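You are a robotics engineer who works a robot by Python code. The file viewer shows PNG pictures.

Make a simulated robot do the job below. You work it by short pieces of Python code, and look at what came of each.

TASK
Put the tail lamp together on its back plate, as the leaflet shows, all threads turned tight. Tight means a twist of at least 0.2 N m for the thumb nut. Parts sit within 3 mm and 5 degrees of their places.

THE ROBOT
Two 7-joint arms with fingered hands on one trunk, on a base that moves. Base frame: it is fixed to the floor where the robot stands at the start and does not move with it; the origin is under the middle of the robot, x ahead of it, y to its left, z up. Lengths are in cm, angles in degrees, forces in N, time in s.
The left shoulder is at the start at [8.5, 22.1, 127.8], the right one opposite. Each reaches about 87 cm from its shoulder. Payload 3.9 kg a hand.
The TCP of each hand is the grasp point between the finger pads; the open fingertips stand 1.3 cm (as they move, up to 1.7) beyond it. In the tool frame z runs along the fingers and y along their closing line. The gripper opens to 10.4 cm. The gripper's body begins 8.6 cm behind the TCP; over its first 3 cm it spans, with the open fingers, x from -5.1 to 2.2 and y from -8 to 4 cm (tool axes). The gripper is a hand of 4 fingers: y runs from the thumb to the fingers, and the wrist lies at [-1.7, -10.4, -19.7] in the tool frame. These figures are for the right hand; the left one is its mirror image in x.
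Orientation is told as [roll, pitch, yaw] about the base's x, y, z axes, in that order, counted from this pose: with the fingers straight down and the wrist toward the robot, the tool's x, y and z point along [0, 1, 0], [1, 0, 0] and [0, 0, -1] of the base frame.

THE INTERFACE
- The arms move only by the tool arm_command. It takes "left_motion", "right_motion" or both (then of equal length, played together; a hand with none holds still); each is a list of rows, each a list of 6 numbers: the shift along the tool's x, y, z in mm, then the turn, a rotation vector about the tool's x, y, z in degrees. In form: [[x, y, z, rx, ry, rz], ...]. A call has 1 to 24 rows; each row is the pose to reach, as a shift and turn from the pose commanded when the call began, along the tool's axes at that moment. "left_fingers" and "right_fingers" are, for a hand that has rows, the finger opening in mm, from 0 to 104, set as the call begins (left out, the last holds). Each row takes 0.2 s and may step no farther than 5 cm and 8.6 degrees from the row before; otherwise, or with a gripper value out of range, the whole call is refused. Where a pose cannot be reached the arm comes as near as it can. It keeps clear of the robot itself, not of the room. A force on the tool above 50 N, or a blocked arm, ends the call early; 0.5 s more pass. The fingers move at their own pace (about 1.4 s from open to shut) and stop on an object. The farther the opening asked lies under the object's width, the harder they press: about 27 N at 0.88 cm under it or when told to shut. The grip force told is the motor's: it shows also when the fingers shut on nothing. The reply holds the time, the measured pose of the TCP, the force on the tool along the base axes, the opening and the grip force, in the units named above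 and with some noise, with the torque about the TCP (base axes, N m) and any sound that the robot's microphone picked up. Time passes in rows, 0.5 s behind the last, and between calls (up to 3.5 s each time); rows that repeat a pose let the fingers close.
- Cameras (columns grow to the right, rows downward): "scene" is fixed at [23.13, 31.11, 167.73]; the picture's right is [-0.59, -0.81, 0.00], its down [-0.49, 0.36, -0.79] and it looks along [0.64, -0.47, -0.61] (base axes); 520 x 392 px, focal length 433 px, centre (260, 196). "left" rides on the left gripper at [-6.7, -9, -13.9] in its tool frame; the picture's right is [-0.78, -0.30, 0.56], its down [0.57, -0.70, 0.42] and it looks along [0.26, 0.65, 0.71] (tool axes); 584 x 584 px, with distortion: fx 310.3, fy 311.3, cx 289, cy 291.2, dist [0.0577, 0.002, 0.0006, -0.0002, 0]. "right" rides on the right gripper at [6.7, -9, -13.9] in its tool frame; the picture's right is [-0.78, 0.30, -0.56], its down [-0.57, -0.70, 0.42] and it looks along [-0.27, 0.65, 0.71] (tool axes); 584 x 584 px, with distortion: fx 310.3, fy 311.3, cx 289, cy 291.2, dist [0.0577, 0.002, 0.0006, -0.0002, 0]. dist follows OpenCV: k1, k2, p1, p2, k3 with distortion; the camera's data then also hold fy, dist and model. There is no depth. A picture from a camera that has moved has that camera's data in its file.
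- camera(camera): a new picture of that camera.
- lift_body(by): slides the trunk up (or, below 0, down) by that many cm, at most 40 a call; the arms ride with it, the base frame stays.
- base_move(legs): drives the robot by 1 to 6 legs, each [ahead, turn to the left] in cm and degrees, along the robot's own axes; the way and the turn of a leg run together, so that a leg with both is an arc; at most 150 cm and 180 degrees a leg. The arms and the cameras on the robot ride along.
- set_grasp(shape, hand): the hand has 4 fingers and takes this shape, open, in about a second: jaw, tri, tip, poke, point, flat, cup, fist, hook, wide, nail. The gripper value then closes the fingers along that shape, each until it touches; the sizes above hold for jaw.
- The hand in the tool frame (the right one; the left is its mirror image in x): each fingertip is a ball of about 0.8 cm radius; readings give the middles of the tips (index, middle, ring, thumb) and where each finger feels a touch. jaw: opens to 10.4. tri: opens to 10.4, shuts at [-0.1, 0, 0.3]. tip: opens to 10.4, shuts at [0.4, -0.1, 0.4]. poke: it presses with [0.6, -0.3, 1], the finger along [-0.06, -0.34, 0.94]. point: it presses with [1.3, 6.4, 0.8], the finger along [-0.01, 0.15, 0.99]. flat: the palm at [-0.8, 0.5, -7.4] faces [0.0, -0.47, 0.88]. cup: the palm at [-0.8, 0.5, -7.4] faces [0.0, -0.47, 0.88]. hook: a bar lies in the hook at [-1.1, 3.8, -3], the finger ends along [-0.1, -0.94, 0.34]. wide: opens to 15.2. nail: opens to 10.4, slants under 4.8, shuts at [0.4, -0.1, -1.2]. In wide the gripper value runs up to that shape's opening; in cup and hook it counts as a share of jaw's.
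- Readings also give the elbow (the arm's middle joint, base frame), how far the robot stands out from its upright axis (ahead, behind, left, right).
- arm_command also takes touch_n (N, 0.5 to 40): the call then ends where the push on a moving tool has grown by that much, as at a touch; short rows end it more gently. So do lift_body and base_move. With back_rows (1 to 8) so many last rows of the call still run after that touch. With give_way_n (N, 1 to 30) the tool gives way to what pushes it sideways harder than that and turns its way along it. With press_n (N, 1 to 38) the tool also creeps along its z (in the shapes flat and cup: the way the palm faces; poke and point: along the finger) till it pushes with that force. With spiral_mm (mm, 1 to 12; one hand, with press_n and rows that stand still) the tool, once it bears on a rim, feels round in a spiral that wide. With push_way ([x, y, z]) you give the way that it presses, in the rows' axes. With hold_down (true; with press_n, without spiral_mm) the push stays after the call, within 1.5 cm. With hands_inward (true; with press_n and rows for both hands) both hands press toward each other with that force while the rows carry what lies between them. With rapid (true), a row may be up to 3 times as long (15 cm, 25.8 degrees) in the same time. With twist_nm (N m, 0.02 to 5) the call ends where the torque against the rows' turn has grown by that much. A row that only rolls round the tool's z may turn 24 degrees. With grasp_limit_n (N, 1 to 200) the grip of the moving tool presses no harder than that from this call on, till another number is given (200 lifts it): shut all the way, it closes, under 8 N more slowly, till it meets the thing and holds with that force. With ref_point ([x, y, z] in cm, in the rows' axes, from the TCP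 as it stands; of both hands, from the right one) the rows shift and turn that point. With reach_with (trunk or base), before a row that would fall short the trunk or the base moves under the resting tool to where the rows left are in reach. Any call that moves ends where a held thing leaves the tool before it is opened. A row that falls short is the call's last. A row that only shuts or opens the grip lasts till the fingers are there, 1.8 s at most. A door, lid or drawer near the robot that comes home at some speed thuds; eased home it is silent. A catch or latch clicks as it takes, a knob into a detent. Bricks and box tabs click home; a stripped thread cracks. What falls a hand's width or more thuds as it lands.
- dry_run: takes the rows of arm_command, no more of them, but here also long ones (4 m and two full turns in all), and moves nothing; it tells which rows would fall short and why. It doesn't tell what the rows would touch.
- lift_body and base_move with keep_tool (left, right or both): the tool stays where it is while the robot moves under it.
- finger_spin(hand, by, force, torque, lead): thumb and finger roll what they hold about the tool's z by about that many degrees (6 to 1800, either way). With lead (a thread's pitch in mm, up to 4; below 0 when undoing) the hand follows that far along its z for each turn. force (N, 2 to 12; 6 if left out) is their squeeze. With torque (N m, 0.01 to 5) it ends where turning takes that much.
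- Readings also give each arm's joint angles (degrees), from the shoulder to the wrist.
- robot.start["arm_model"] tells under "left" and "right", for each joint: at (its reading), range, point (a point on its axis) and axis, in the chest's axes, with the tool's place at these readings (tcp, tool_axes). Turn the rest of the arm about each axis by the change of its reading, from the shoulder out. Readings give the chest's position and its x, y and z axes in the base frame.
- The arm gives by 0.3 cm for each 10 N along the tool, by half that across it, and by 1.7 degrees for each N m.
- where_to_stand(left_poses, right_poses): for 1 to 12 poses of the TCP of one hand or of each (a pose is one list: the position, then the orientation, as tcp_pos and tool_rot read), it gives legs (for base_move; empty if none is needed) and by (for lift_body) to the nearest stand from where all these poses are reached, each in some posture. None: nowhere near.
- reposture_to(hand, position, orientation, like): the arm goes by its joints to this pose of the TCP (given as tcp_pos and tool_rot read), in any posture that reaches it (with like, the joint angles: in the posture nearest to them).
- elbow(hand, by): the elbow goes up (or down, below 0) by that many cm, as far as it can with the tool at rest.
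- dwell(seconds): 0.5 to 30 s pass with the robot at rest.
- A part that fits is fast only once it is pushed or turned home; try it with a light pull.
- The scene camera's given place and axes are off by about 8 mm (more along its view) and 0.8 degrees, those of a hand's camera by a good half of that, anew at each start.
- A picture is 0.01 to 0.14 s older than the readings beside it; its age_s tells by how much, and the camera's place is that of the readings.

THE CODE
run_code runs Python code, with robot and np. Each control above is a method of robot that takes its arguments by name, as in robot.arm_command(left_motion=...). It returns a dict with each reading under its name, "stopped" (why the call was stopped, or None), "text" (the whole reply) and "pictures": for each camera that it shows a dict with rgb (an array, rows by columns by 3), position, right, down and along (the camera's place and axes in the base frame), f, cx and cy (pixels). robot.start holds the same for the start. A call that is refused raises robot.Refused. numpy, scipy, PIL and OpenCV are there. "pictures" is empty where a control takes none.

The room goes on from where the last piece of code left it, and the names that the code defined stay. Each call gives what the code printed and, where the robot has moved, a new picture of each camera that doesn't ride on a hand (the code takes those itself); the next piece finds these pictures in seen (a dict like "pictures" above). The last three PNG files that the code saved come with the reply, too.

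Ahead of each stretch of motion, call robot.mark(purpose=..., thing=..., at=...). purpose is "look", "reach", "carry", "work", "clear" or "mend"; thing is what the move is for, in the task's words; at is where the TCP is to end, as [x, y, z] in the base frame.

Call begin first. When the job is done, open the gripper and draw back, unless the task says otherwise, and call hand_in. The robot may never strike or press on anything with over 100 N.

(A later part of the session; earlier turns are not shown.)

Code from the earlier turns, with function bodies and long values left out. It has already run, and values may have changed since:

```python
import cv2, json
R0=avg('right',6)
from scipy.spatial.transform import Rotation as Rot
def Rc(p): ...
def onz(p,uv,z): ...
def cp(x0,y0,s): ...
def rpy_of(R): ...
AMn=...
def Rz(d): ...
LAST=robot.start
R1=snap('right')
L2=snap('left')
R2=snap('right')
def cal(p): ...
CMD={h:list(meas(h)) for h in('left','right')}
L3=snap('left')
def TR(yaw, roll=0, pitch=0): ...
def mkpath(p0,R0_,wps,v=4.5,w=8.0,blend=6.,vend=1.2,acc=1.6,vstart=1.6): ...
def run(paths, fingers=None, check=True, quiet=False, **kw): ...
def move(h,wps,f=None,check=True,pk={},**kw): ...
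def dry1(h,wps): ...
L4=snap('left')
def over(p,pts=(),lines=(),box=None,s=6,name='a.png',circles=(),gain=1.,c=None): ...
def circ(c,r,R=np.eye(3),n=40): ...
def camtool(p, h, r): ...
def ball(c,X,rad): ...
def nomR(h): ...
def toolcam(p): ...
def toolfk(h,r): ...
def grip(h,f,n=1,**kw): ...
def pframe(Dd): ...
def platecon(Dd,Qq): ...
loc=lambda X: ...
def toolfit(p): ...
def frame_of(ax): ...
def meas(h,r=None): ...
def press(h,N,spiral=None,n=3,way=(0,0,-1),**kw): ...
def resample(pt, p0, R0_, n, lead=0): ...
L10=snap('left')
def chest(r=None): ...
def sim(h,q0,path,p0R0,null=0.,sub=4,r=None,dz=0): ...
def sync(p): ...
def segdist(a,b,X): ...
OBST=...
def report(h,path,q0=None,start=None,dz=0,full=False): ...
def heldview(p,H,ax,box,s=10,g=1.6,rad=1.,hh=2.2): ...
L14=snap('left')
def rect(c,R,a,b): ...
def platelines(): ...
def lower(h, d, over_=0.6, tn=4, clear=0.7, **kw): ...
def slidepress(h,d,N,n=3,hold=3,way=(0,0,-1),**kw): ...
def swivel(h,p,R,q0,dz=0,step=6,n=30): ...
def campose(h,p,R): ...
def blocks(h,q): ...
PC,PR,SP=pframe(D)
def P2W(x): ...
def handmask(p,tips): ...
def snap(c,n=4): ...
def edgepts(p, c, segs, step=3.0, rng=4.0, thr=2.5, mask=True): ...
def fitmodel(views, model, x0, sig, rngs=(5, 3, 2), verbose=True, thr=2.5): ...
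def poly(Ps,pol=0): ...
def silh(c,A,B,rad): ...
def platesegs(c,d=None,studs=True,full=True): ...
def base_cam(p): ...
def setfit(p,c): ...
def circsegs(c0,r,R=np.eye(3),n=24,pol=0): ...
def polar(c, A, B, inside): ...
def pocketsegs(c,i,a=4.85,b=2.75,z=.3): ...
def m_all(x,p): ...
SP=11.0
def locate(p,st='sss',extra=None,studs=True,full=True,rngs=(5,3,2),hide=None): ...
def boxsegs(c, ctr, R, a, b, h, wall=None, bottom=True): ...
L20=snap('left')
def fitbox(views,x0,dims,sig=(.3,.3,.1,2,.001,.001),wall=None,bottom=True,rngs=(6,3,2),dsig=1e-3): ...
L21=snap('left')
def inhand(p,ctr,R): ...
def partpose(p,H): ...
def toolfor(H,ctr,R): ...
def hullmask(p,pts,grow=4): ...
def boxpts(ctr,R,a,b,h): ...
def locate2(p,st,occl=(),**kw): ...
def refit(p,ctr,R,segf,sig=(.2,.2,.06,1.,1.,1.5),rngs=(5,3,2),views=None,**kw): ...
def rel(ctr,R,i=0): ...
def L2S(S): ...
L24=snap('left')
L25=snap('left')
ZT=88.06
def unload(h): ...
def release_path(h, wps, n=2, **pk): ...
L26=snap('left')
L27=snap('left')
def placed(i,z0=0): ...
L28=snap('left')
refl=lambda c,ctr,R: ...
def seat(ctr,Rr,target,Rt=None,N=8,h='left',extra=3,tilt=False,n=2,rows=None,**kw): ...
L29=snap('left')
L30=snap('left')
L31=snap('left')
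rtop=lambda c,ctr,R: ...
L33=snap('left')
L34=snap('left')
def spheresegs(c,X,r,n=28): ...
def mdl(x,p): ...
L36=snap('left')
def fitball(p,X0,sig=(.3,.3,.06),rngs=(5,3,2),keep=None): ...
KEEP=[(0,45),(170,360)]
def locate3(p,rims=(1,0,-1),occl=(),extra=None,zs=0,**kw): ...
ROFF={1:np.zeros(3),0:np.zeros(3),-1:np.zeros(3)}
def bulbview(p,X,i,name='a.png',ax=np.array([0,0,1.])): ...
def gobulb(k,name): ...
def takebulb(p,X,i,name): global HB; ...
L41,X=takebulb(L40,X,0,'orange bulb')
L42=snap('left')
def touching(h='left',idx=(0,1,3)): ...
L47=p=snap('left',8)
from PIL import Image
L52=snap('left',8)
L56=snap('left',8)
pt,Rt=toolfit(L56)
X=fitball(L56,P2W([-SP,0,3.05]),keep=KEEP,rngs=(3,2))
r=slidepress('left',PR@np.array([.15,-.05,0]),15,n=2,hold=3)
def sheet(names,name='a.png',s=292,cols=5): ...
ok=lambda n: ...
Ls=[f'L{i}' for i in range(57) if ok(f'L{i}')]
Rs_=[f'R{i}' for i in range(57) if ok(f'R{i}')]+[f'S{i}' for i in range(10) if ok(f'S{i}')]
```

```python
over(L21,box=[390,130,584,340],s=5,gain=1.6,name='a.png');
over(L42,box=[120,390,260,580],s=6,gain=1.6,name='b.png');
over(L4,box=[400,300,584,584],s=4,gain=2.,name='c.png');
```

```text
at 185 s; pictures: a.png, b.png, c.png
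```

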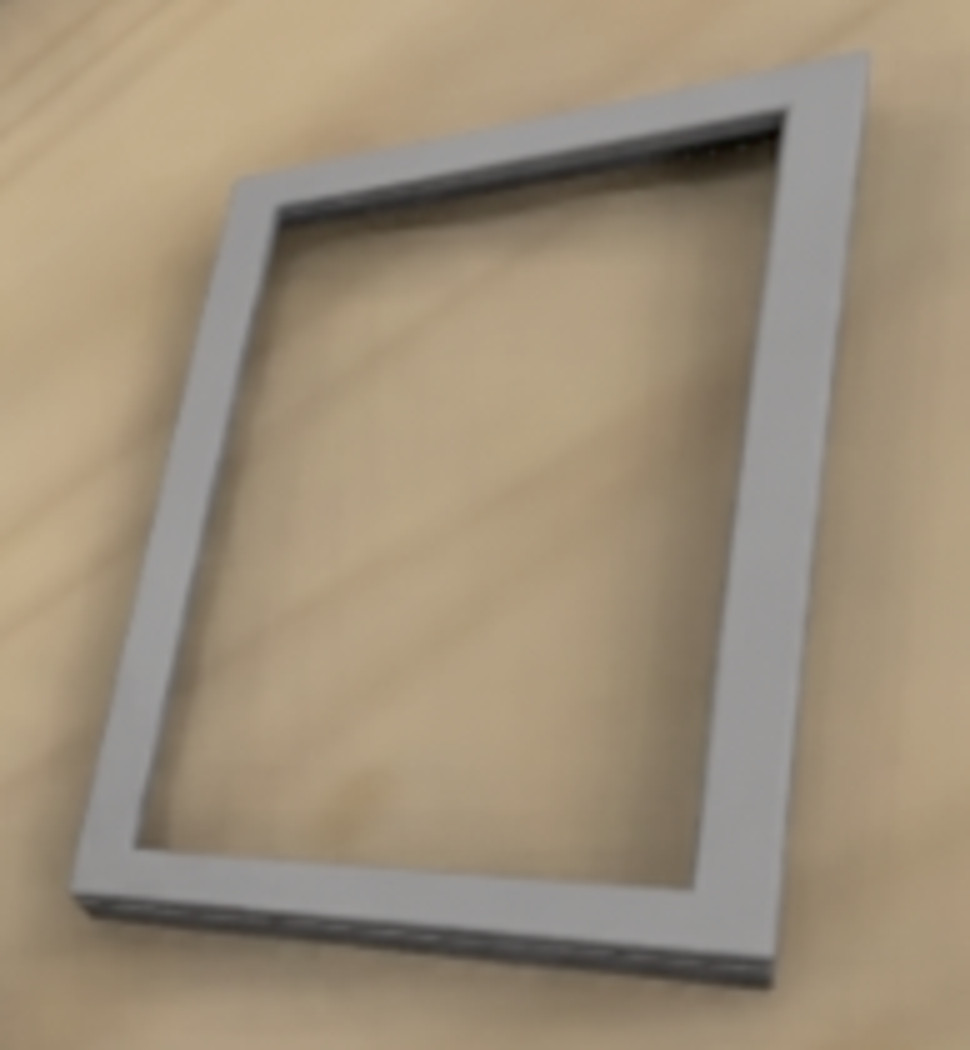

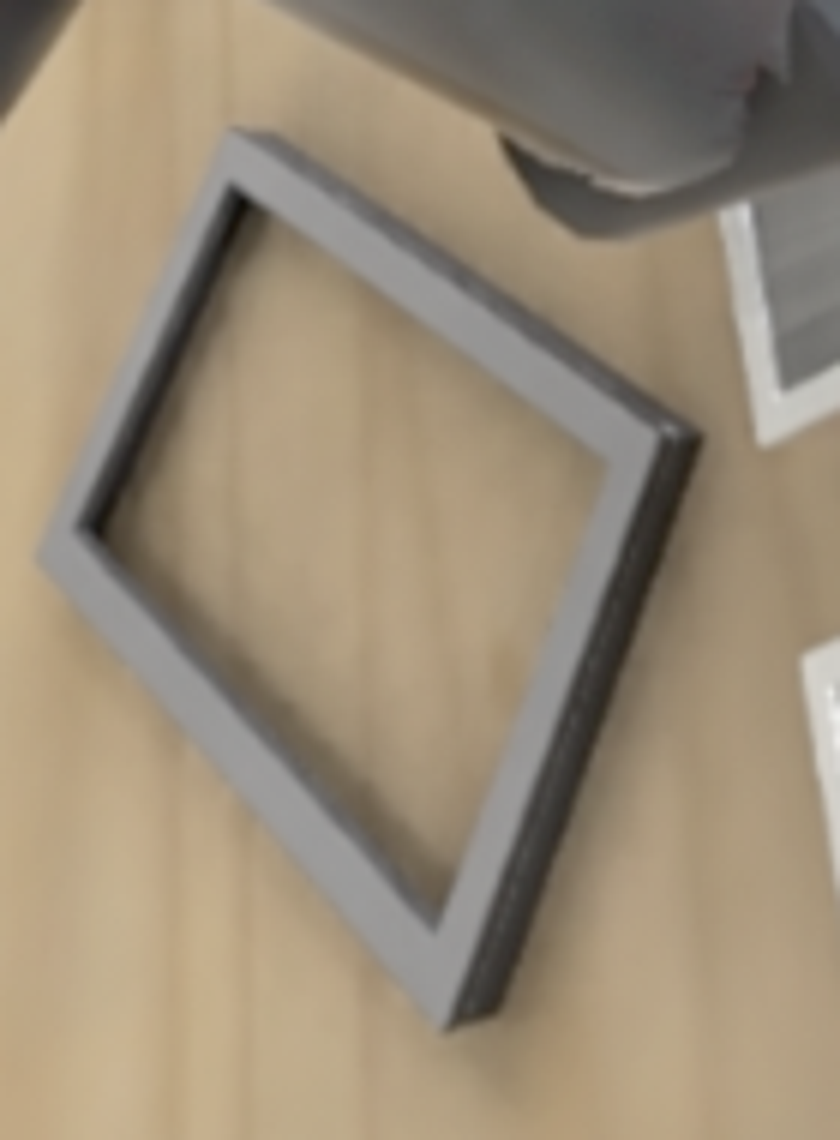

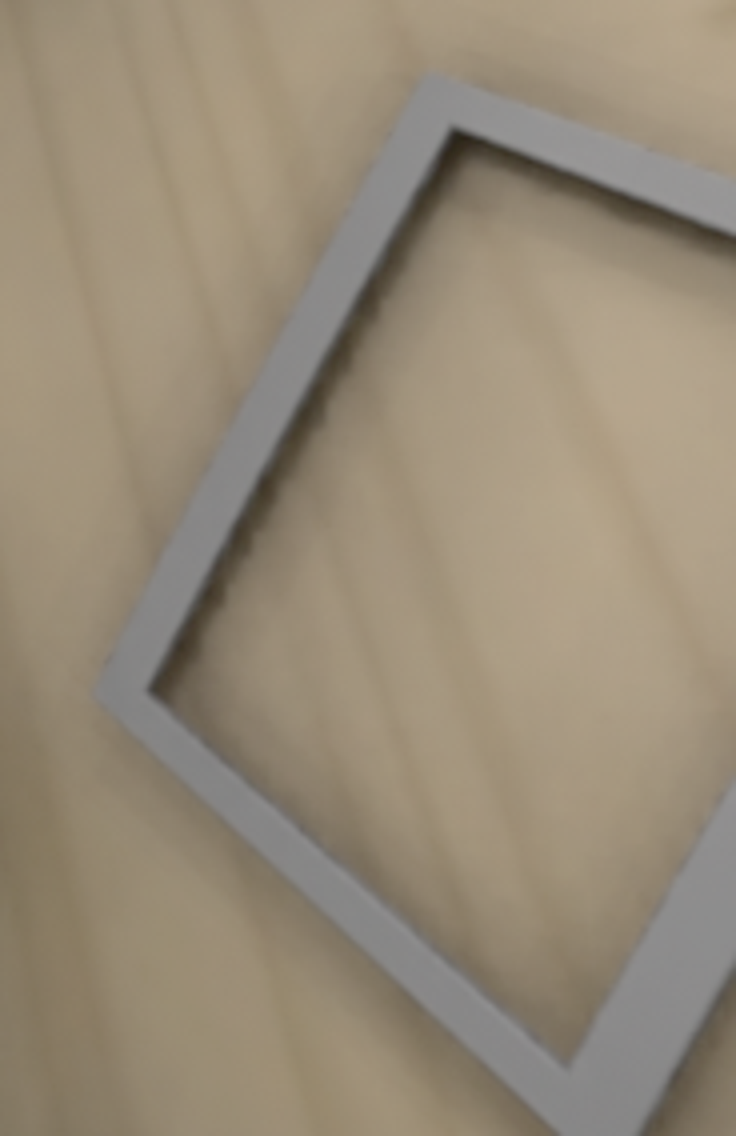

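```python
for n in ['L14','L4','L20','L21']:
    p=globals()[n]; print(n,'mask' in p,'fit' in p)
f=cp(390,130,5); c=cal(L21)
cs=np.array([onz(c,f(*u),ZT+.75) for u in [(233,183),(868,50),(775,957),(72,892)]]); print(cs, np.linalg.norm(np.diff(np.vstack([cs,cs[:1]]),axis=0),axis=1))
gB=cs.mean(0); d=(cs[0]-cs[3])+(cs[1]-cs[2]); yB=np.degrees(np.arctan2(d[1],d[0]))%180; print(gB,yB)
def gasksegs(c,ctr,R,dims=None,bottom=True):
    a,b,hh,w=GD if dims is None else dims
    W=lambda x,y,z: ctr+R@np.array([x,y,z]); cl=R.T@(c['position']-ctr); cs=[(a,b),(-a,b),(-a,-b),(a,-b)]
    vis=[cl[1]>b,cl[0]<-a,cl[1]<-b,cl[0]>a]
    S=poly([W(x,y,hh) for x,y in cs])+poly([W(x-np.sign(x)*w,y-np.sign(y)*w,hh) for x,y in cs])
    if bottom:
        for i in range(4):
            if vis[i]: S.append((W(*cs[i],0),W(*cs[(i+1)%4],0)))
    return S
GD=[5.1,3.0,.75,.6]
def fitg(views,x0,sig=(.3,.3,.05,2),dsig=1e-3,rngs=(6,3,2),per=.08):
    def mdl(x,p):
        k=[i for i,v in enumerate(views) if v is p][0]; c=cal(p); return c,gasksegs(c,x[:3]+x[8+3*k:11+3*k],Rz(x[3]),x[4:8])
    x,sd=fitmodel(views,mdl,np.r_[x0,GD,np.zeros(3*len(views))],np.r_[sig,np.ones(4)*dsig,np.ones(3*len(views))*per],rngs=rngs); return x,mdl
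V=[L20,L21,L41,L42,L33,L34,L36]
x,mdl=fitg(V,[gB[0],gB[1],ZT,yB],dsig=.15)
xB=x[:4].copy(); print(x[:8])
over(L21,lines=L2S(mdl(x,L21)[1]),s=4,gain=1.6,name='a.png'); over(L42,lines=L2S(mdl(x,L42)[1]),s=5,gain=1.6,name='b.png');
```

```text
L14 False False
L4 False True
L20 True False
L21 True False
[[ 79.65 -27.56  88.81]
 [ 74.85 -24.    88.81]
 [ 80.92 -15.86  88.81]
 [ 85.68 -19.42  88.81]] [ 5.98 10.16  5.95 10.14]
[ 80.27 -21.71  88.81] 53.372958133278075
  fit n=2100 inl=2100 med=0.12 x [80.18, -21.636, 88.07, 53.119, 5.097, 2.984, 0.826, 0.568, 0.079, -0.077, -0.082, 0.08, -0.09, -0.103, -0.039, 0.016, 0.013, -0.032, 0.021, 0.023, -0.011, 0.024, 0.071, -0.017, 0.021, 0.085, -0.068, 0.091, 0.019] sd [0.03, 0.05, 0.04, 0.03, 0.01, 0.01, 0.01, 0.0, 0.03, 0.03, 0.03, 0.03, 0.03, 0.03, 0.03, 0.04, 0.04, 0.03, 0.04, 0.04, 0.03, 0.04, 0.04, 0.03, 0.05, 0.04, 0.05, 0.04, 0.04]
[ 80.18 -21.64  88.07  53.12   5.1    2.98   0.83   0.57]
at 185 s; pictures: a.png, b.png
```

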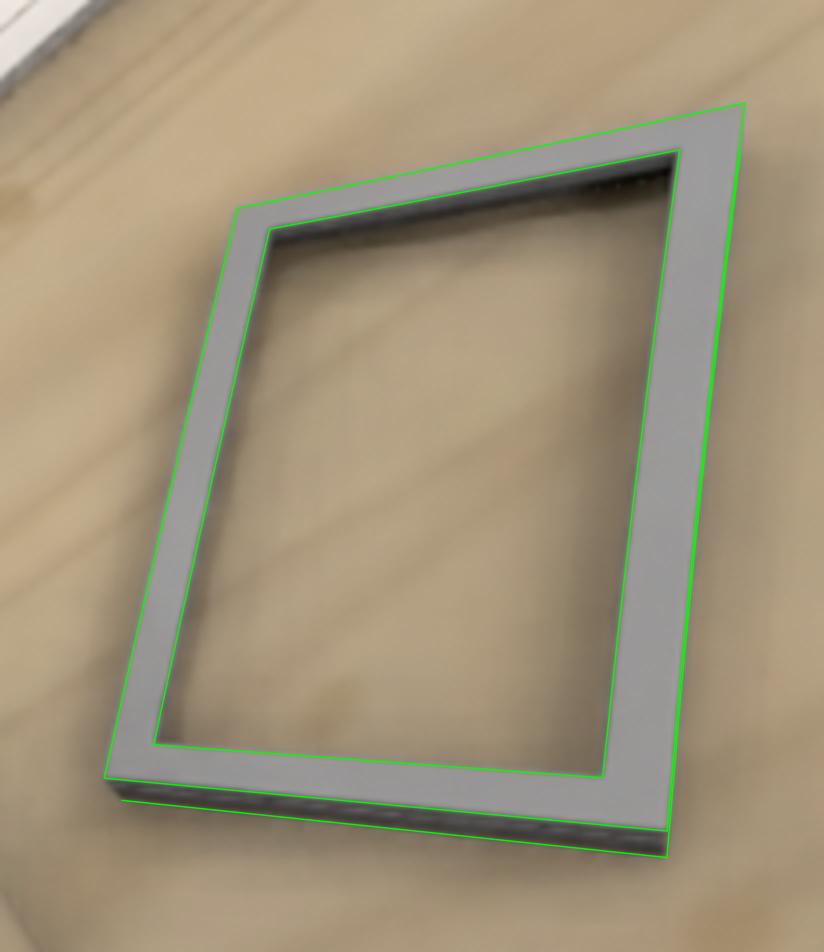

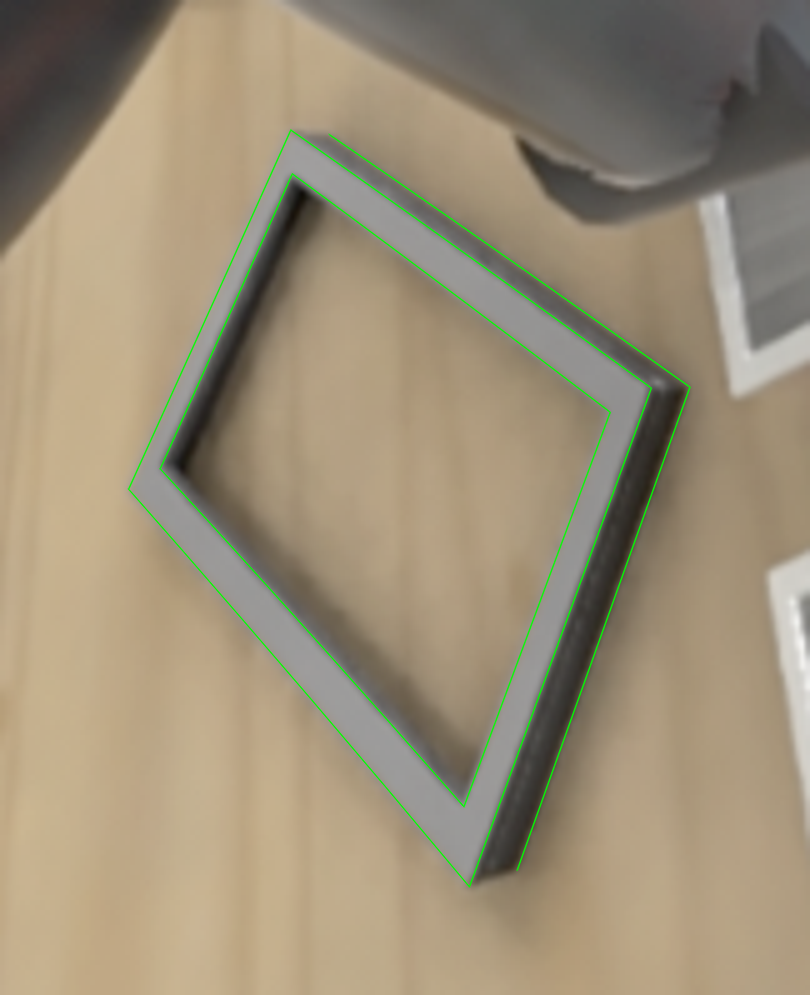

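```python
GD=[5.097,2.984,.82,.568]
def addmask(p):
    if 'mask' not in p: p['mask']=np.zeros(p['rgb'].shape[:2],bool)
for p in (L4,L14,L2,L3,L10,L30,L31,L26,L27,R2,R1,R0): addmask(p)
over(L28,lines=L2S(gasksegs(cal(L28),np.array([65,-26,ZT]),Rz(-13))),s=5,gain=1.6,name='a.png');
over(L14,lines=L2S(gasksegs(cal(L14),np.array([119.3,-37,ZT]),Rz(-37))),s=4,gain=1.6,name='b.png');
```

```text
at 185 s; pictures: a.png, b.png
```

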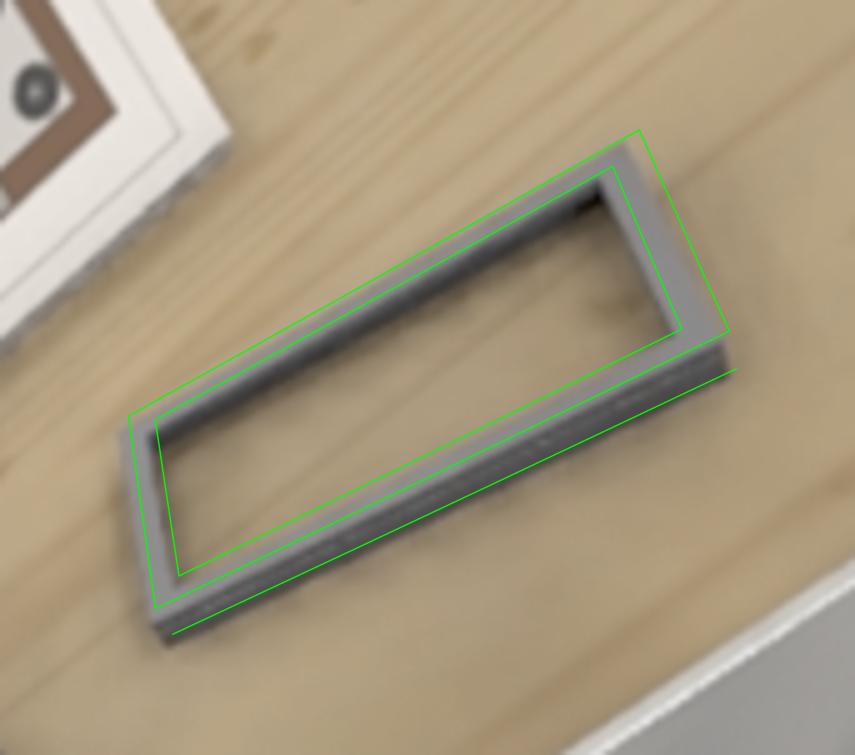

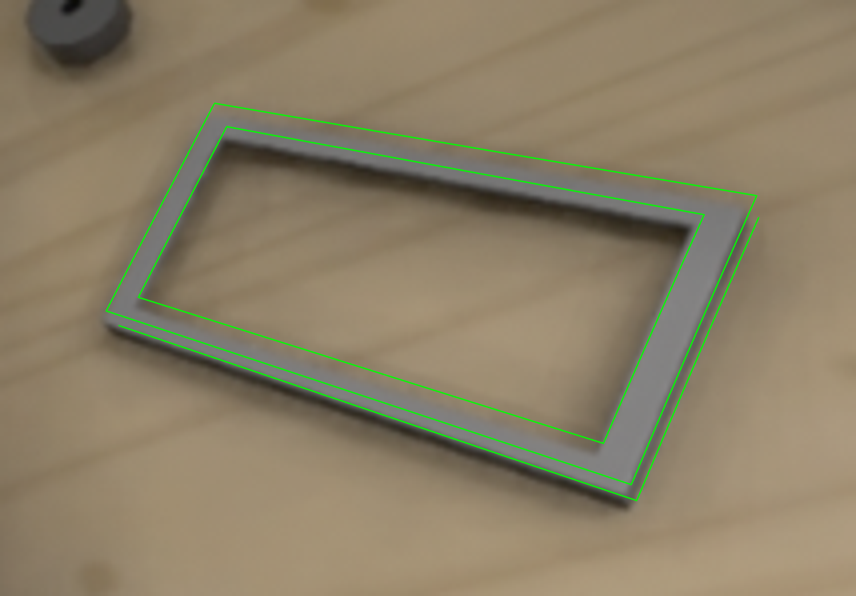

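```python
x,mdl=fitg([L28,L29,L24,L25,L52,L47],[65.1,-25.8,ZT,-13],rngs=(4,3,2)); xA=x[:4].copy()
x,mdl=fitg([L14,L4],[119.35,-36.8,ZT,-37],rngs=(4,3,2)); xC=x[:4].copy()
print(xA,xB,xC)
print(OBST.keys()); print(AMn['left']['rng'])
```

```text
fit n=1088 inl=1085 med=0.17 x [65.25, -25.698, 88.105, -11.726, 5.097, 2.984, 0.82, 0.569, 0.002, -0.013, 0.032, 0.002, -0.011, 0.034, 0.044, 0.014, -0.001, 0.043, 0.005, 0.01, -0.039, -0.009, 0.025, -0.04, 0.021, 0.014] sd [0.03, 0.04, 0.03, 0.09, 0.0, 0.0, 0.0, 0.0, 0.04, 0.05, 0.04, 0.04, 0.05, 0.04, 0.04, 0.05, 0.05, 0.04, 0.05, 0.04, 0.04, 0.06, 0.05, 0.04, 0.06, 0.05]
  fit n=616 inl=604 med=0.12 x [119.406, -36.831, 88.025, -36.633, 5.097, 2.985, 0.82, 0.568, 0.08, 0.009, -0.067, -0.077, -0.011, -0.022] sd [0.06, 0.06, 0.04, 0.05, 0.0, 0.0, 0.0, 0.0, 0.06, 0.06, 0.05, 0.06, 0.06, 0.04]
[ 65.25 -25.7   88.1  -11.73] [ 80.18 -21.64  88.07  53.12] [119.41 -36.83  88.03 -36.63]
dict_keys(['chest', 'studs', 'bench', 'leaf'])
[[ -66.  170.]
 [ -23.  147.]
 [-147.  147.]
 [   2.  144.]
 [-164.  164.]
 [-115.  115.]
 [-172.  172.]]
at 185 s; pictures: none, as the robot has not moved
```

```python
for n in ['L20','L21','L22','L26','L27','L28','L30','L31','L32']:
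    p=globals()[n]; print(n,p.get('tips'),toolcam(p)[0].round(2))
def gtool(x,z,flip=0): return np.array([x[0],x[1],z]),TR(x[3]-90+flip)
p0,R_=CMD['left']
pA,RA=gtool(xA,ZT+1.3)
pt=release_path('left',[(6.5,),(pA+[0,0,12],TR(-130)),(pA+[0,0,6],RA)])
q=report('left',pt); 
RPL=TR(-83.5)
def chain(q,st,wps,**k):
    pt=mkpath(*st,wps,**k); q=report('left',pt,q0=q,start=st); return q,pt[-1]
q,st=chain(q,pt[-1],[(pA,RA)])
q,st=chain(q,st,[(pA+[0,0,9],RA),(P2W([-SP,0,8]),RPL),(P2W([-SP,0,5.5]),RPL)])
pB,RBg=gtool(xB,ZT+1.3)
q,st=chain(q,st,[(P2W([-SP,0,9]),RPL),(pB+[0,0,9],RBg),(pB,RBg)])
q,st=chain(q,st,[(pB+[0,0,9],RBg),(P2W([0,0,8]),RPL),(P2W([0,0,5.5]),RPL)])
pC,RC=gtool(xC,ZT+1.3)
q,st=chain(q,st,[(P2W([0,0,10]),RPL),(np.array([95,-19,100.]),TR(-100)),(pC+[-3,8,10],RC),(pC,RC)])
q,st=chain(q,st,[(pC+[-3,8,10],RC),(np.array([100,-19,100.]),TR(-100)),(P2W([SP,0,10]),RPL),(P2W([SP,0,5.5]),RPL)])
```

```text
L20 [[-1.08, 4.28, 0.37], [1.02, 4.46, 0.44], [2.97, -0.7, -5.42], [-0.03, -4.54, 0.32]] [ 92.67 -18.96  91.21]
L21 [[-1.0, 3.1, 0.41], [1.16, 3.14, 0.43], [3.07, -0.75, -5.75], [0.0, -3.45, 0.3]] [ 92.61 -18.95  91.21]
L22 [[-1.0, 3.1, 0.41], [1.16, 3.14, 0.43], [2.95, -0.48, -6.39], [0.0, -3.45, 0.3]] [66.07 -8.98 95.8 ]
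L26 [[-1.13, 4.12, 0.38], [1.06, 4.23, 0.38], [2.97, -0.72, -5.39], [0.11, -4.31, 0.22]] [107.66 -17.7   91.81]
L27 [[-1.02, 3.08, 0.4], [1.08, 3.08, 0.38], [3.01, -0.71, -5.66], [-0.06, -3.42, 0.31]] [107.69 -17.71  91.83]
L28 [[-1.02, 3.08, 0.4], [1.08, 3.08, 0.38], [2.99, -0.35, -6.38], [-0.1, -3.3, 0.28]] [77.45 -7.4  96.25]
L30 [[-1.07, 4.35, 0.36], [1.12, 4.29, 0.38], [3.0, -0.71, -5.38], [-0.02, -4.48, 0.24]] [144.23  -9.17  94.77]
L31 [[-1.03, 3.15, 0.41], [1.05, 3.17, 0.45], [3.0, -0.78, -5.59], [-0.01, -3.49, 0.39]] [143.78  -9.41  91.57]
L32 [[-1.03, 3.15, 0.41], [1.13, 3.08, 0.42], [3.03, -0.45, -6.45], [0.04, -3.47, 0.35]] [87.86 -6.39 95.8 ]
left rows 15 link-axis dist {'chest': 41.8, 'studs': 19.3, 'bench': 17.2, 'leaf': 30.9} min elbow z 126.1 ikerr 0.0 margins [ 84  25  37  37 123  54  67] end q [  78    2 -105   73   39  -60  104] elb [100. -10. 130.]
left rows 4 link-axis dist {'chest': 43.3, 'studs': 16.1, 'bench': 15.5, 'leaf': 27.9} min elbow z 126.1 ikerr 0.0 margins [ 92  19  36  58 125  55  66] end q [  72   -3 -110   60   36  -54  105] elb [ 99.  -8. 126.]
left rows 9 link-axis dist {'chest': 43.7, 'studs': 17.2, 'bench': 16.9, 'leaf': 28.6} min elbow z 127.0 ikerr 0.0 margins [ 89  19  38  48 124  22  37] end q [  74   -3 -104   92   38  -91  134] elb [ 98.  -8. 127.]
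left rows 11 link-axis dist {'chest': 41.1, 'studs': 18.4, 'bench': 15.5, 'leaf': 29.0} min elbow z 123.3 ikerr 0.0 margins [ 94  20  43  46 115   9  19] end q [ 63   6 -98  77  45 -96 151] elb [104.  -8. 123.]
left rows 11 link-axis dist {'chest': 41.4, 'studs': 19.4, 'bench': 17.0, 'leaf': 29.7} min elbow z 123.8 ikerr 0.0 margins [ 96  30  36  25 115   9  19] end q [  71   14 -110  115   30  -95  140] elb [107. -11. 128.]
left rows 16 link-axis dist {'chest': 41.5, 'studs': 22.8, 'bench': 15.5, 'leaf': 23.3} min elbow z 128.4 ikerr 0.0 margins [ 87  38  18  11 131  17  32] end q [  58   63 -109   66    5   15   82] elb [131.  -3. 132.]
left rows 14 link-axis dist {'chest': 39.0, 'studs': 20.8, 'bench': 16.7, 'leaf': 23.8} min elbow z 128.3 ikerr 0.0 margins [ 87  56  17   4 145  17  31] end q [  67   33 -118  132   15  -95  140] elb [117. -10. 128.]
at 185 s; pictures: none, as the robot has not moved
```

```python
robot.mark(purpose='clear',thing='white bulb',at=list(CMD['left'][0]+[0,0,7]))
pt=release_path('left',[(7,),(pA+[0,4,12],TR(-140)),(pA+[0,0,7],TR(-112))],vend=2.5)
r=run({'left':pt},{'left':31})
L57=snap('left')
robot.mark(purpose='reach',thing='gasket',at=list(pA))
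over(L57,lines=L2S(gasksegs(cal(L57),xA[:3],Rz(xA[3]))),box=[0,0,584,584],s=2,gain=1.3);
```

```text
t 187.9 stopped: None base [88.52, 25.73, -93.2] chest [88.41, 25.84, 137.08]
  left [65.36, -25.78, 96.3] [0.1, 0.0, -111.7] F [-0.5, -0.4, 0.1] T [-0.04, 0.02, 0.01] gap 3.19 gf 0.1 q [79.9, 6.8, -105.6, 77.8, 37.8, -54.1, 98.3] elb [102.22, -11.5, 130.92]
  + left joints allow a turn about the tool's z of [50.0, -50.0]
  err [ 0.26 -0.12 -0.11] [0.13 0.01 0.39]
at 188 s; pictures: scene, a.png
```

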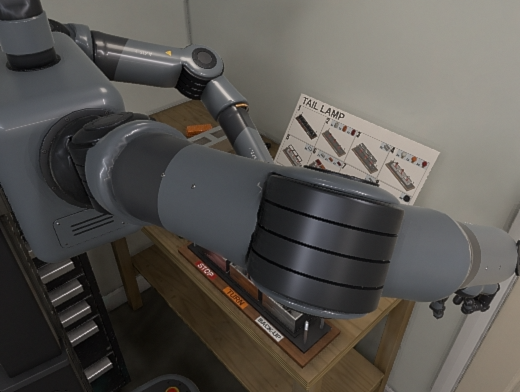

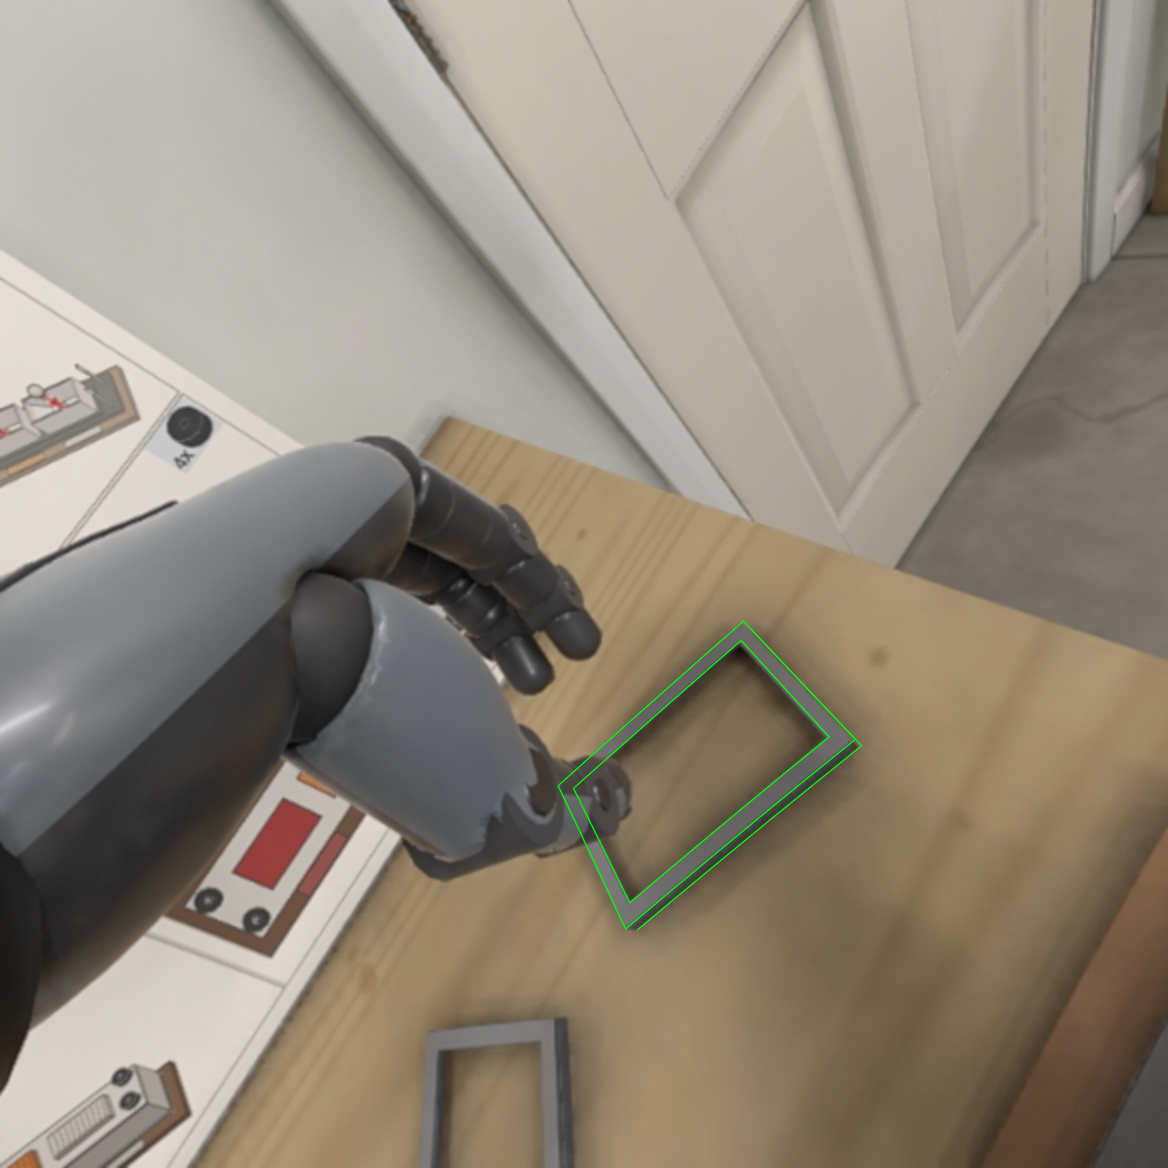

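```python
pA=np.array([xA[0],xA[1],ZT+1.22])+RA@[0,.1,0]
r=move('left',[(pA+[0,0,2.5],RA),(pA,RA)],f=72,pk=dict(v=2.2,vend=.4,blend=1.5,acc=.9))
print(meas('left')[0]-[0,0,ZT],LAST['left_fingertips'])
L58=snap('left'); over(L58,lines=L2S(gasksegs(cal(L58),xA[:3],Rz(xA[3]))),box=[180,240,420,480],s=4,gain=1.5);
```

```text
rows 6
t 189.5 stopped: None base [88.52, 25.73, -93.2] chest [88.38, 25.97, 137.15]
  left [65.31, -25.99, 89.17] [-0.2, -0.2, -102.0] F [-0.2, -0.1, -1.5] T [-0.01, 0.01, -0.01] gap 7.04 gf 0.1 q [68.0, -3.2, -105.4, 59.9, 32.0, -55.5, 101.9] elb [99.58, -7.62, 124.3]
  + left joints allow a turn about the tool's z of [70.0, -20.0]
  err [ 0.05 -0.12  0.04] [ 0.06  0.2  -0.16]
[ 65.28 -25.91   1.26] [[-1.12, 4.33, 0.41], [1.12, 4.28, 0.3], [3.06, -0.8, -5.49], [-0.08, -4.49, 0.34]]
at 189 s; pictures: scene, a.png
```

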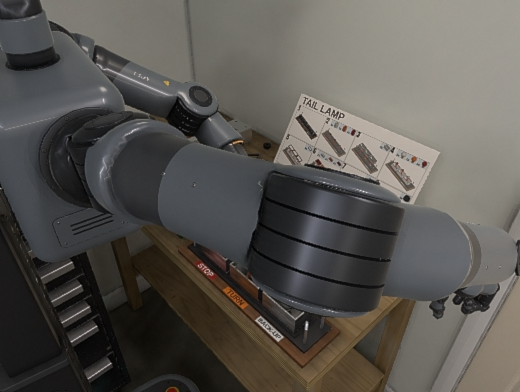

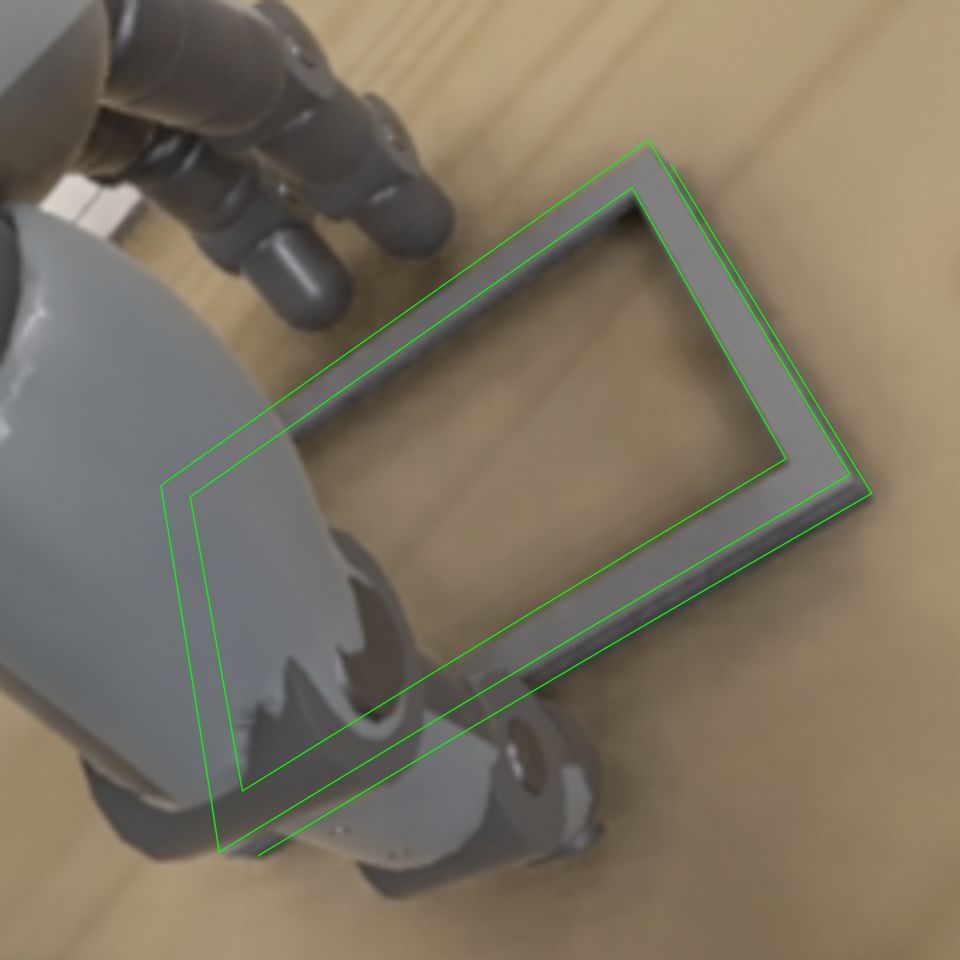

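```python
r=press('left',2.5,n=3); print(meas('left')[0][2]-ZT, r.get('left_mean force'))
r=grip('left',0,grasp_limit_n=10); print(touching())
L59=snap('left')
g,Rg=refit(L59,xA[:3].copy(),Rz(xA[3]),gasksegs,sig=(.3,.3,.1,2,2,2)); H=inhand(L59,g,Rg); print(g,rpy_of(Rg) if 0 else np.degrees(Rot.from_matrix(Rg).as_rotvec()),H[0])
over(L59,lines=L2S(gasksegs(cal(L59),g,Rg)),box=[180,240,420,480],s=4,gain=1.5);
```

```text
t 190.3 stopped: None base [88.52, 25.73, -93.2] chest [88.34, 25.96, 137.26]
  left [65.34, -26.01, 89.19] [-0.2, -0.3, -102.0] F [0.8, 0.4, 4.4] T [-0.12, 0.0, 0.04] gap 7.02 gf 0.0 q [67.8, -3.4, -105.6, 59.5, 31.7, -55.4, 102.0] elb [99.44, -7.53, 124.42]
  + left_mean force [0.29, -0.22, 1.83]
  + left_touch [None, [1.18, 4.21, 1.2], None, [-0.38, -5.08, 1.22]]
  + right_mean force [0.03, 0.13, -0.02]
  + left joints allow a turn about the tool's z of [70.0, -20.0]
  moved [ 0.08 -0.1  -0.04] now [ 65.36 -26.01  89.28]
1.2247822740154106 [0.29, -0.22, 1.83]
t 191.2 stopped: None base [88.52, 25.73, -93.2] chest [88.33, 25.95, 137.25]
  left [65.29, -25.98, 89.21] [-0.3, -0.2, -102.1] F [-0.4, -0.3, 4.6] T [-0.01, 0.0, -0.01] gap 5.74 gf 0.0 q [67.9, -3.4, -105.5, 59.6, 31.8, -55.3, 101.9] elb [99.27, -7.44, 124.54]
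  + left_mean force [0.19, 0.15, 5.04]
  + left_touch [[-0.9, 3.22, 0.74], [1.3, 3.41, 1.22], None, [-0.19, -3.92, 0.88]]
  + right_mean force [0.02, 0.13, 0.06]
  + left joints allow a turn about the tool's z of [70.0, -20.0]
  tips [[-1.01, 3.34, 0.4], [1.16, 3.55, 0.27], [3.06, -0.8, -5.49], [0.12, -4.04, 0.33]]
True
  fit n=186 inl=167 med=0.13 x [0.092, -0.037, 0.022, 0.198, -0.704, -0.224] sd [0.01, 0.04, 0.06, 0.42, 0.54, 0.22]
[ 65.34 -25.73  88.13] [  0.27  -0.68 -11.95] [ 0.01 -0.23  1.15]
at 191 s; pictures: scene, a.png
```

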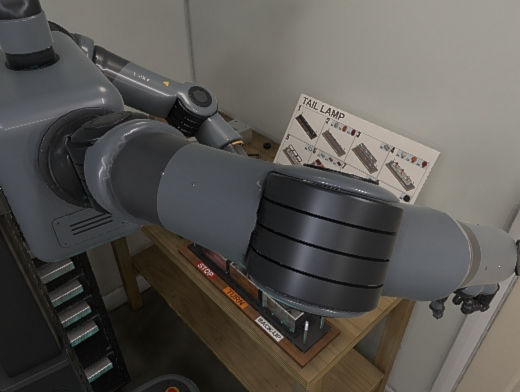

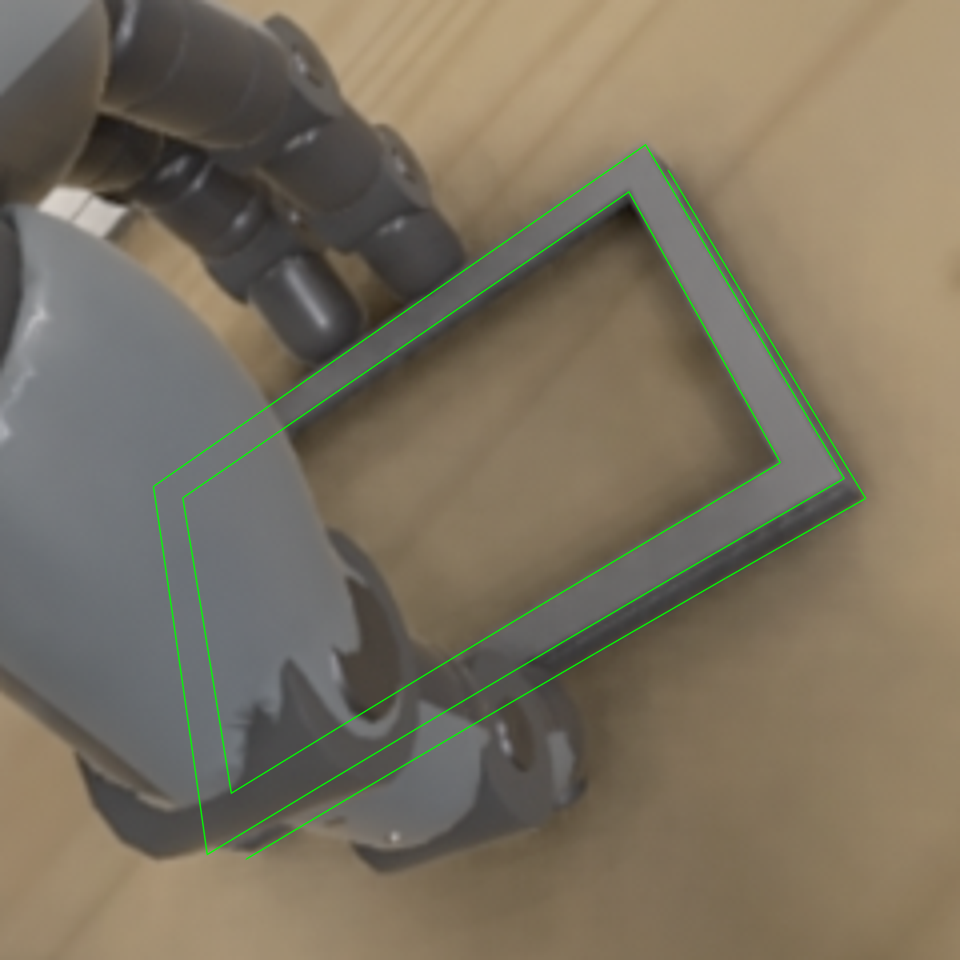

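```python
r=robot.camera(camera='left'); print(r['text'][:800])
```

```text
taken
at 191 s; pictures: none, as the robot has not moved
```

```python
r=grip('left',0,grasp_limit_n=10); print(touching())
L59=snap('left')
g,Rg=refit(L59,g,Rg,gasksegs,sig=(.3,.3,.1,2,2,2)); H=inhand(L59,g,Rg); print(g,np.degrees(Rot.from_matrix(Rg).as_rotvec()),H[0])
over(L59,lines=L2S(gasksegs(cal(L59),g,Rg)),box=[180,240,420,480],s=4,gain=1.5);
```

```text
t 191.9 stopped: None base [88.52, 25.73, -93.2] chest [88.34, 25.97, 137.25]
  left [65.22, -25.94, 89.16] [-0.3, -0.2, -102.1] F [-0.1, 0.6, 5.0] T [0.14, -0.05, 0.07] gap 5.47 gf 10.2 q [67.9, -3.3, -105.5, 59.7, 31.8, -55.4, 102.0] elb [99.27, -7.44, 124.54]
  + left_mean force [0.24, 1.03, 5.06]
  + left_touch [[-0.98, 2.89, 0.41], [1.23, 2.88, 0.56], None, [-0.05, -3.55, 0.58]]
  + right_mean force [0.29, -0.11, 0.07]
  + left joints allow a turn about the tool's z of [70.0, -20.0]
  tips [[-1.01, 3.34, 0.4], [1.06, 3.39, 0.29], [3.0, -0.74, -5.88], [0.15, -3.79, 0.26]]
True
  fit n=189 inl=162 med=0.16 x [0.006, 0.044, 0.081, -0.421, -0.883, 0.632] sd [0.01, 0.03, 0.06, 0.42, 0.52, 0.21]
[ 65.35 -25.69  88.21] [ -0.05  -1.6  -11.31] [ 0.02 -0.23  1.09]
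at 192 s; pictures: scene, a.png
```

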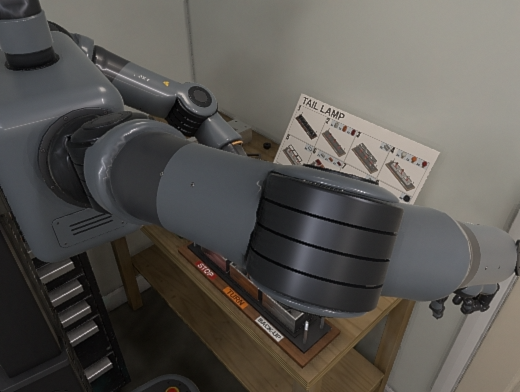

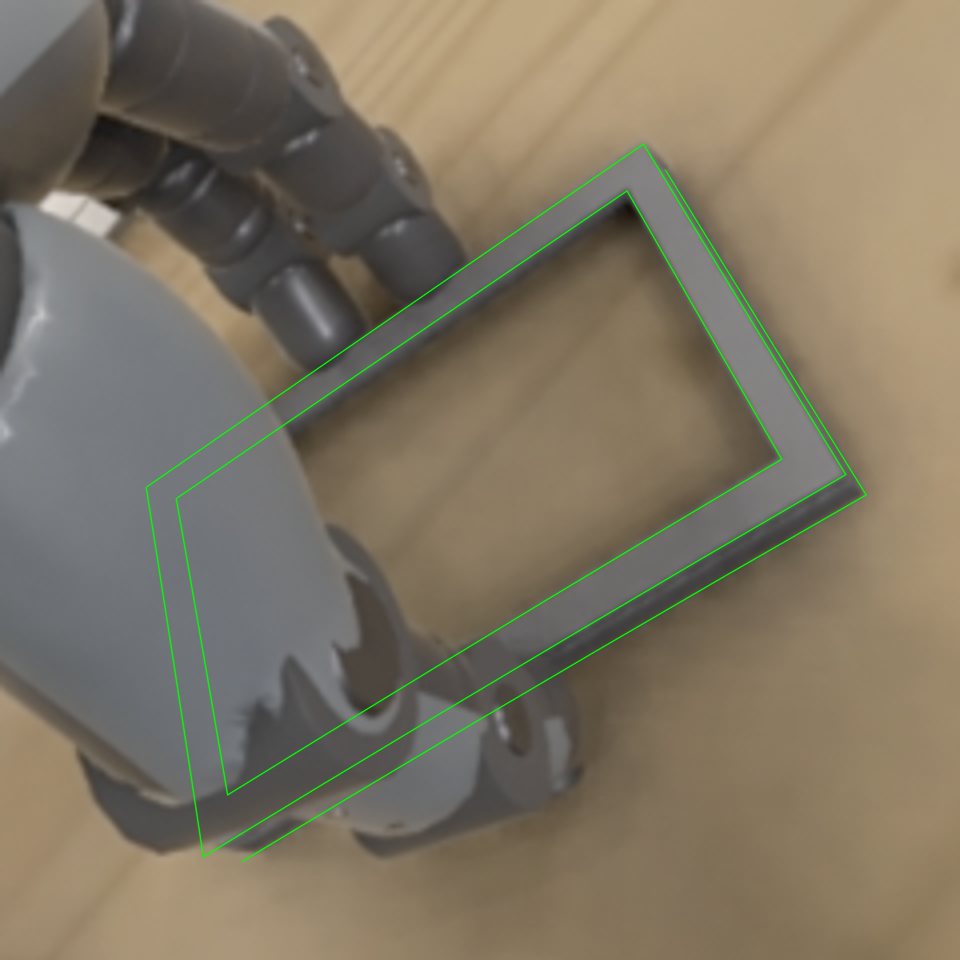

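```python
H=(np.array([H[0][0],H[0][1],1.2]),toolfit(L59)[1].T@Rz(-11.5))
def carry_to(i,H,zh,via=(),lift_=8.5,flip=False,**pk):
    Rt_=PR@Rz(180) if flip else PR
    pt_,Rt=toolfor(H,P2W([SP*i,0,zh]),Rt_); p0,R_=CMD['left']
    return [(p0+[0,0,lift_],R_)]+[(p,Rt if R is None else R) for p,R in via]+[(pt_+[0,0,2.8],Rt),(pt_,Rt)]
wps=carry_to(-1,H,5.4,via=[(P2W([-SP,-8,9.3]),None)],lift_=8)
print(wps[-1][0],rpy_of(wps[-1][1])); report('left',mkpath(*CMD['left'],wps))
robot.mark(purpose='carry',thing='gasket',at=list(wps[-1][0]-[0,0,1.3]))
r=move('left',wps,pk=dict(vstart=.8,vend=.6,blend=4,v=4))
def lookpart(i,H,segf,dims,zs=0,rims=(1,0,-1),extra=None,sig=(.25,.25,.1,2,2,2),box=[150,200,450,500],gain=1.5,occl=()):
    p=snap('left',6); g,Rg=partpose(p,H)
    locate3(p,rims=rims,occl=[boxpts(g,Rg,*dims)]+list(occl),extra=extra,zs=zs)
    g,Rg=partpose(p,H); g,Rg=refit(p,g,Rg,segf,sig=sig); rel(g,Rg,i)
    over(p,lines=L2S(segf(cal(p),g,Rg))+L2S(rtop(cal(p),P2W([SP*i,0,0])+ROFF[i],PR)),box=box,s=3.6,gain=gain)
    return p,g,Rg
L60,g,Rg=lookpart(-1,H,gasksegs,GD[:3],rims=(1,0)); print(ROFF, inhand(L60,g,Rg)[0])
```

```text
[66.33 -8.94 96.71] [ -0.32  -0.16 -84.02]
left rows 9 link-axis dist {'chest': 42.9, 'studs': 17.3, 'bench': 16.9, 'leaf': 28.2} min elbow z 125.1 ikerr 0.0 margins [ 95  20  42  47 129  17  42] end q [  68   -2 -101   93   32  -95  129] elb [100.  -8. 125.]
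rows 10
t 194.2 stopped: stopped in row 10 (left hand): the held thing left the tool; the commanded pose is now the measured one base [88.52, 25.73, -93.2] chest [88.39, 25.71, 136.96]
  left [66.26, -9.74, 98.63] [-0.2, -0.3, -84.0] F [0.8, -0.2, -0.3] T [0.0, -0.01, 0.02] gap 2.62 gf 0.1 q [69.2, -1.1, -98.2, 95.5, 32.7, -97.5, 127.5] elb [100.21, -8.31, 125.19]
  + left joints allow a turn about the tool's z of [140.0, -30.0]
  + stopped in row 10 (left hand) the held thing left the tool; the commanded pose is now the measured one
  fit n=621 inl=590 med=0.25 x [-0.136, -0.227, -0.089, -0.126, 0.002, 0.119] sd [0.02, 0.02, 0.02, 0.06, 0.04, 0.03]
  fit n=94 inl=72 med=0.49 x [0.224, -0.03, -0.099, 1.93, -3.186, 1.401] sd [0.02, 0.03, 0.05, 0.68, 0.64, 0.29]
  part in plate frame [ 0.03 -0.86  7.36] rot [ 1.7 -3.5  1.5]
{1: array([0., 0., 0.]), 0: array([0., 0., 0.]), -1: array([0., 0., 0.])} [ 0.24 -0.17  1.3 ]
at 194 s; pictures: scene, a.png
```

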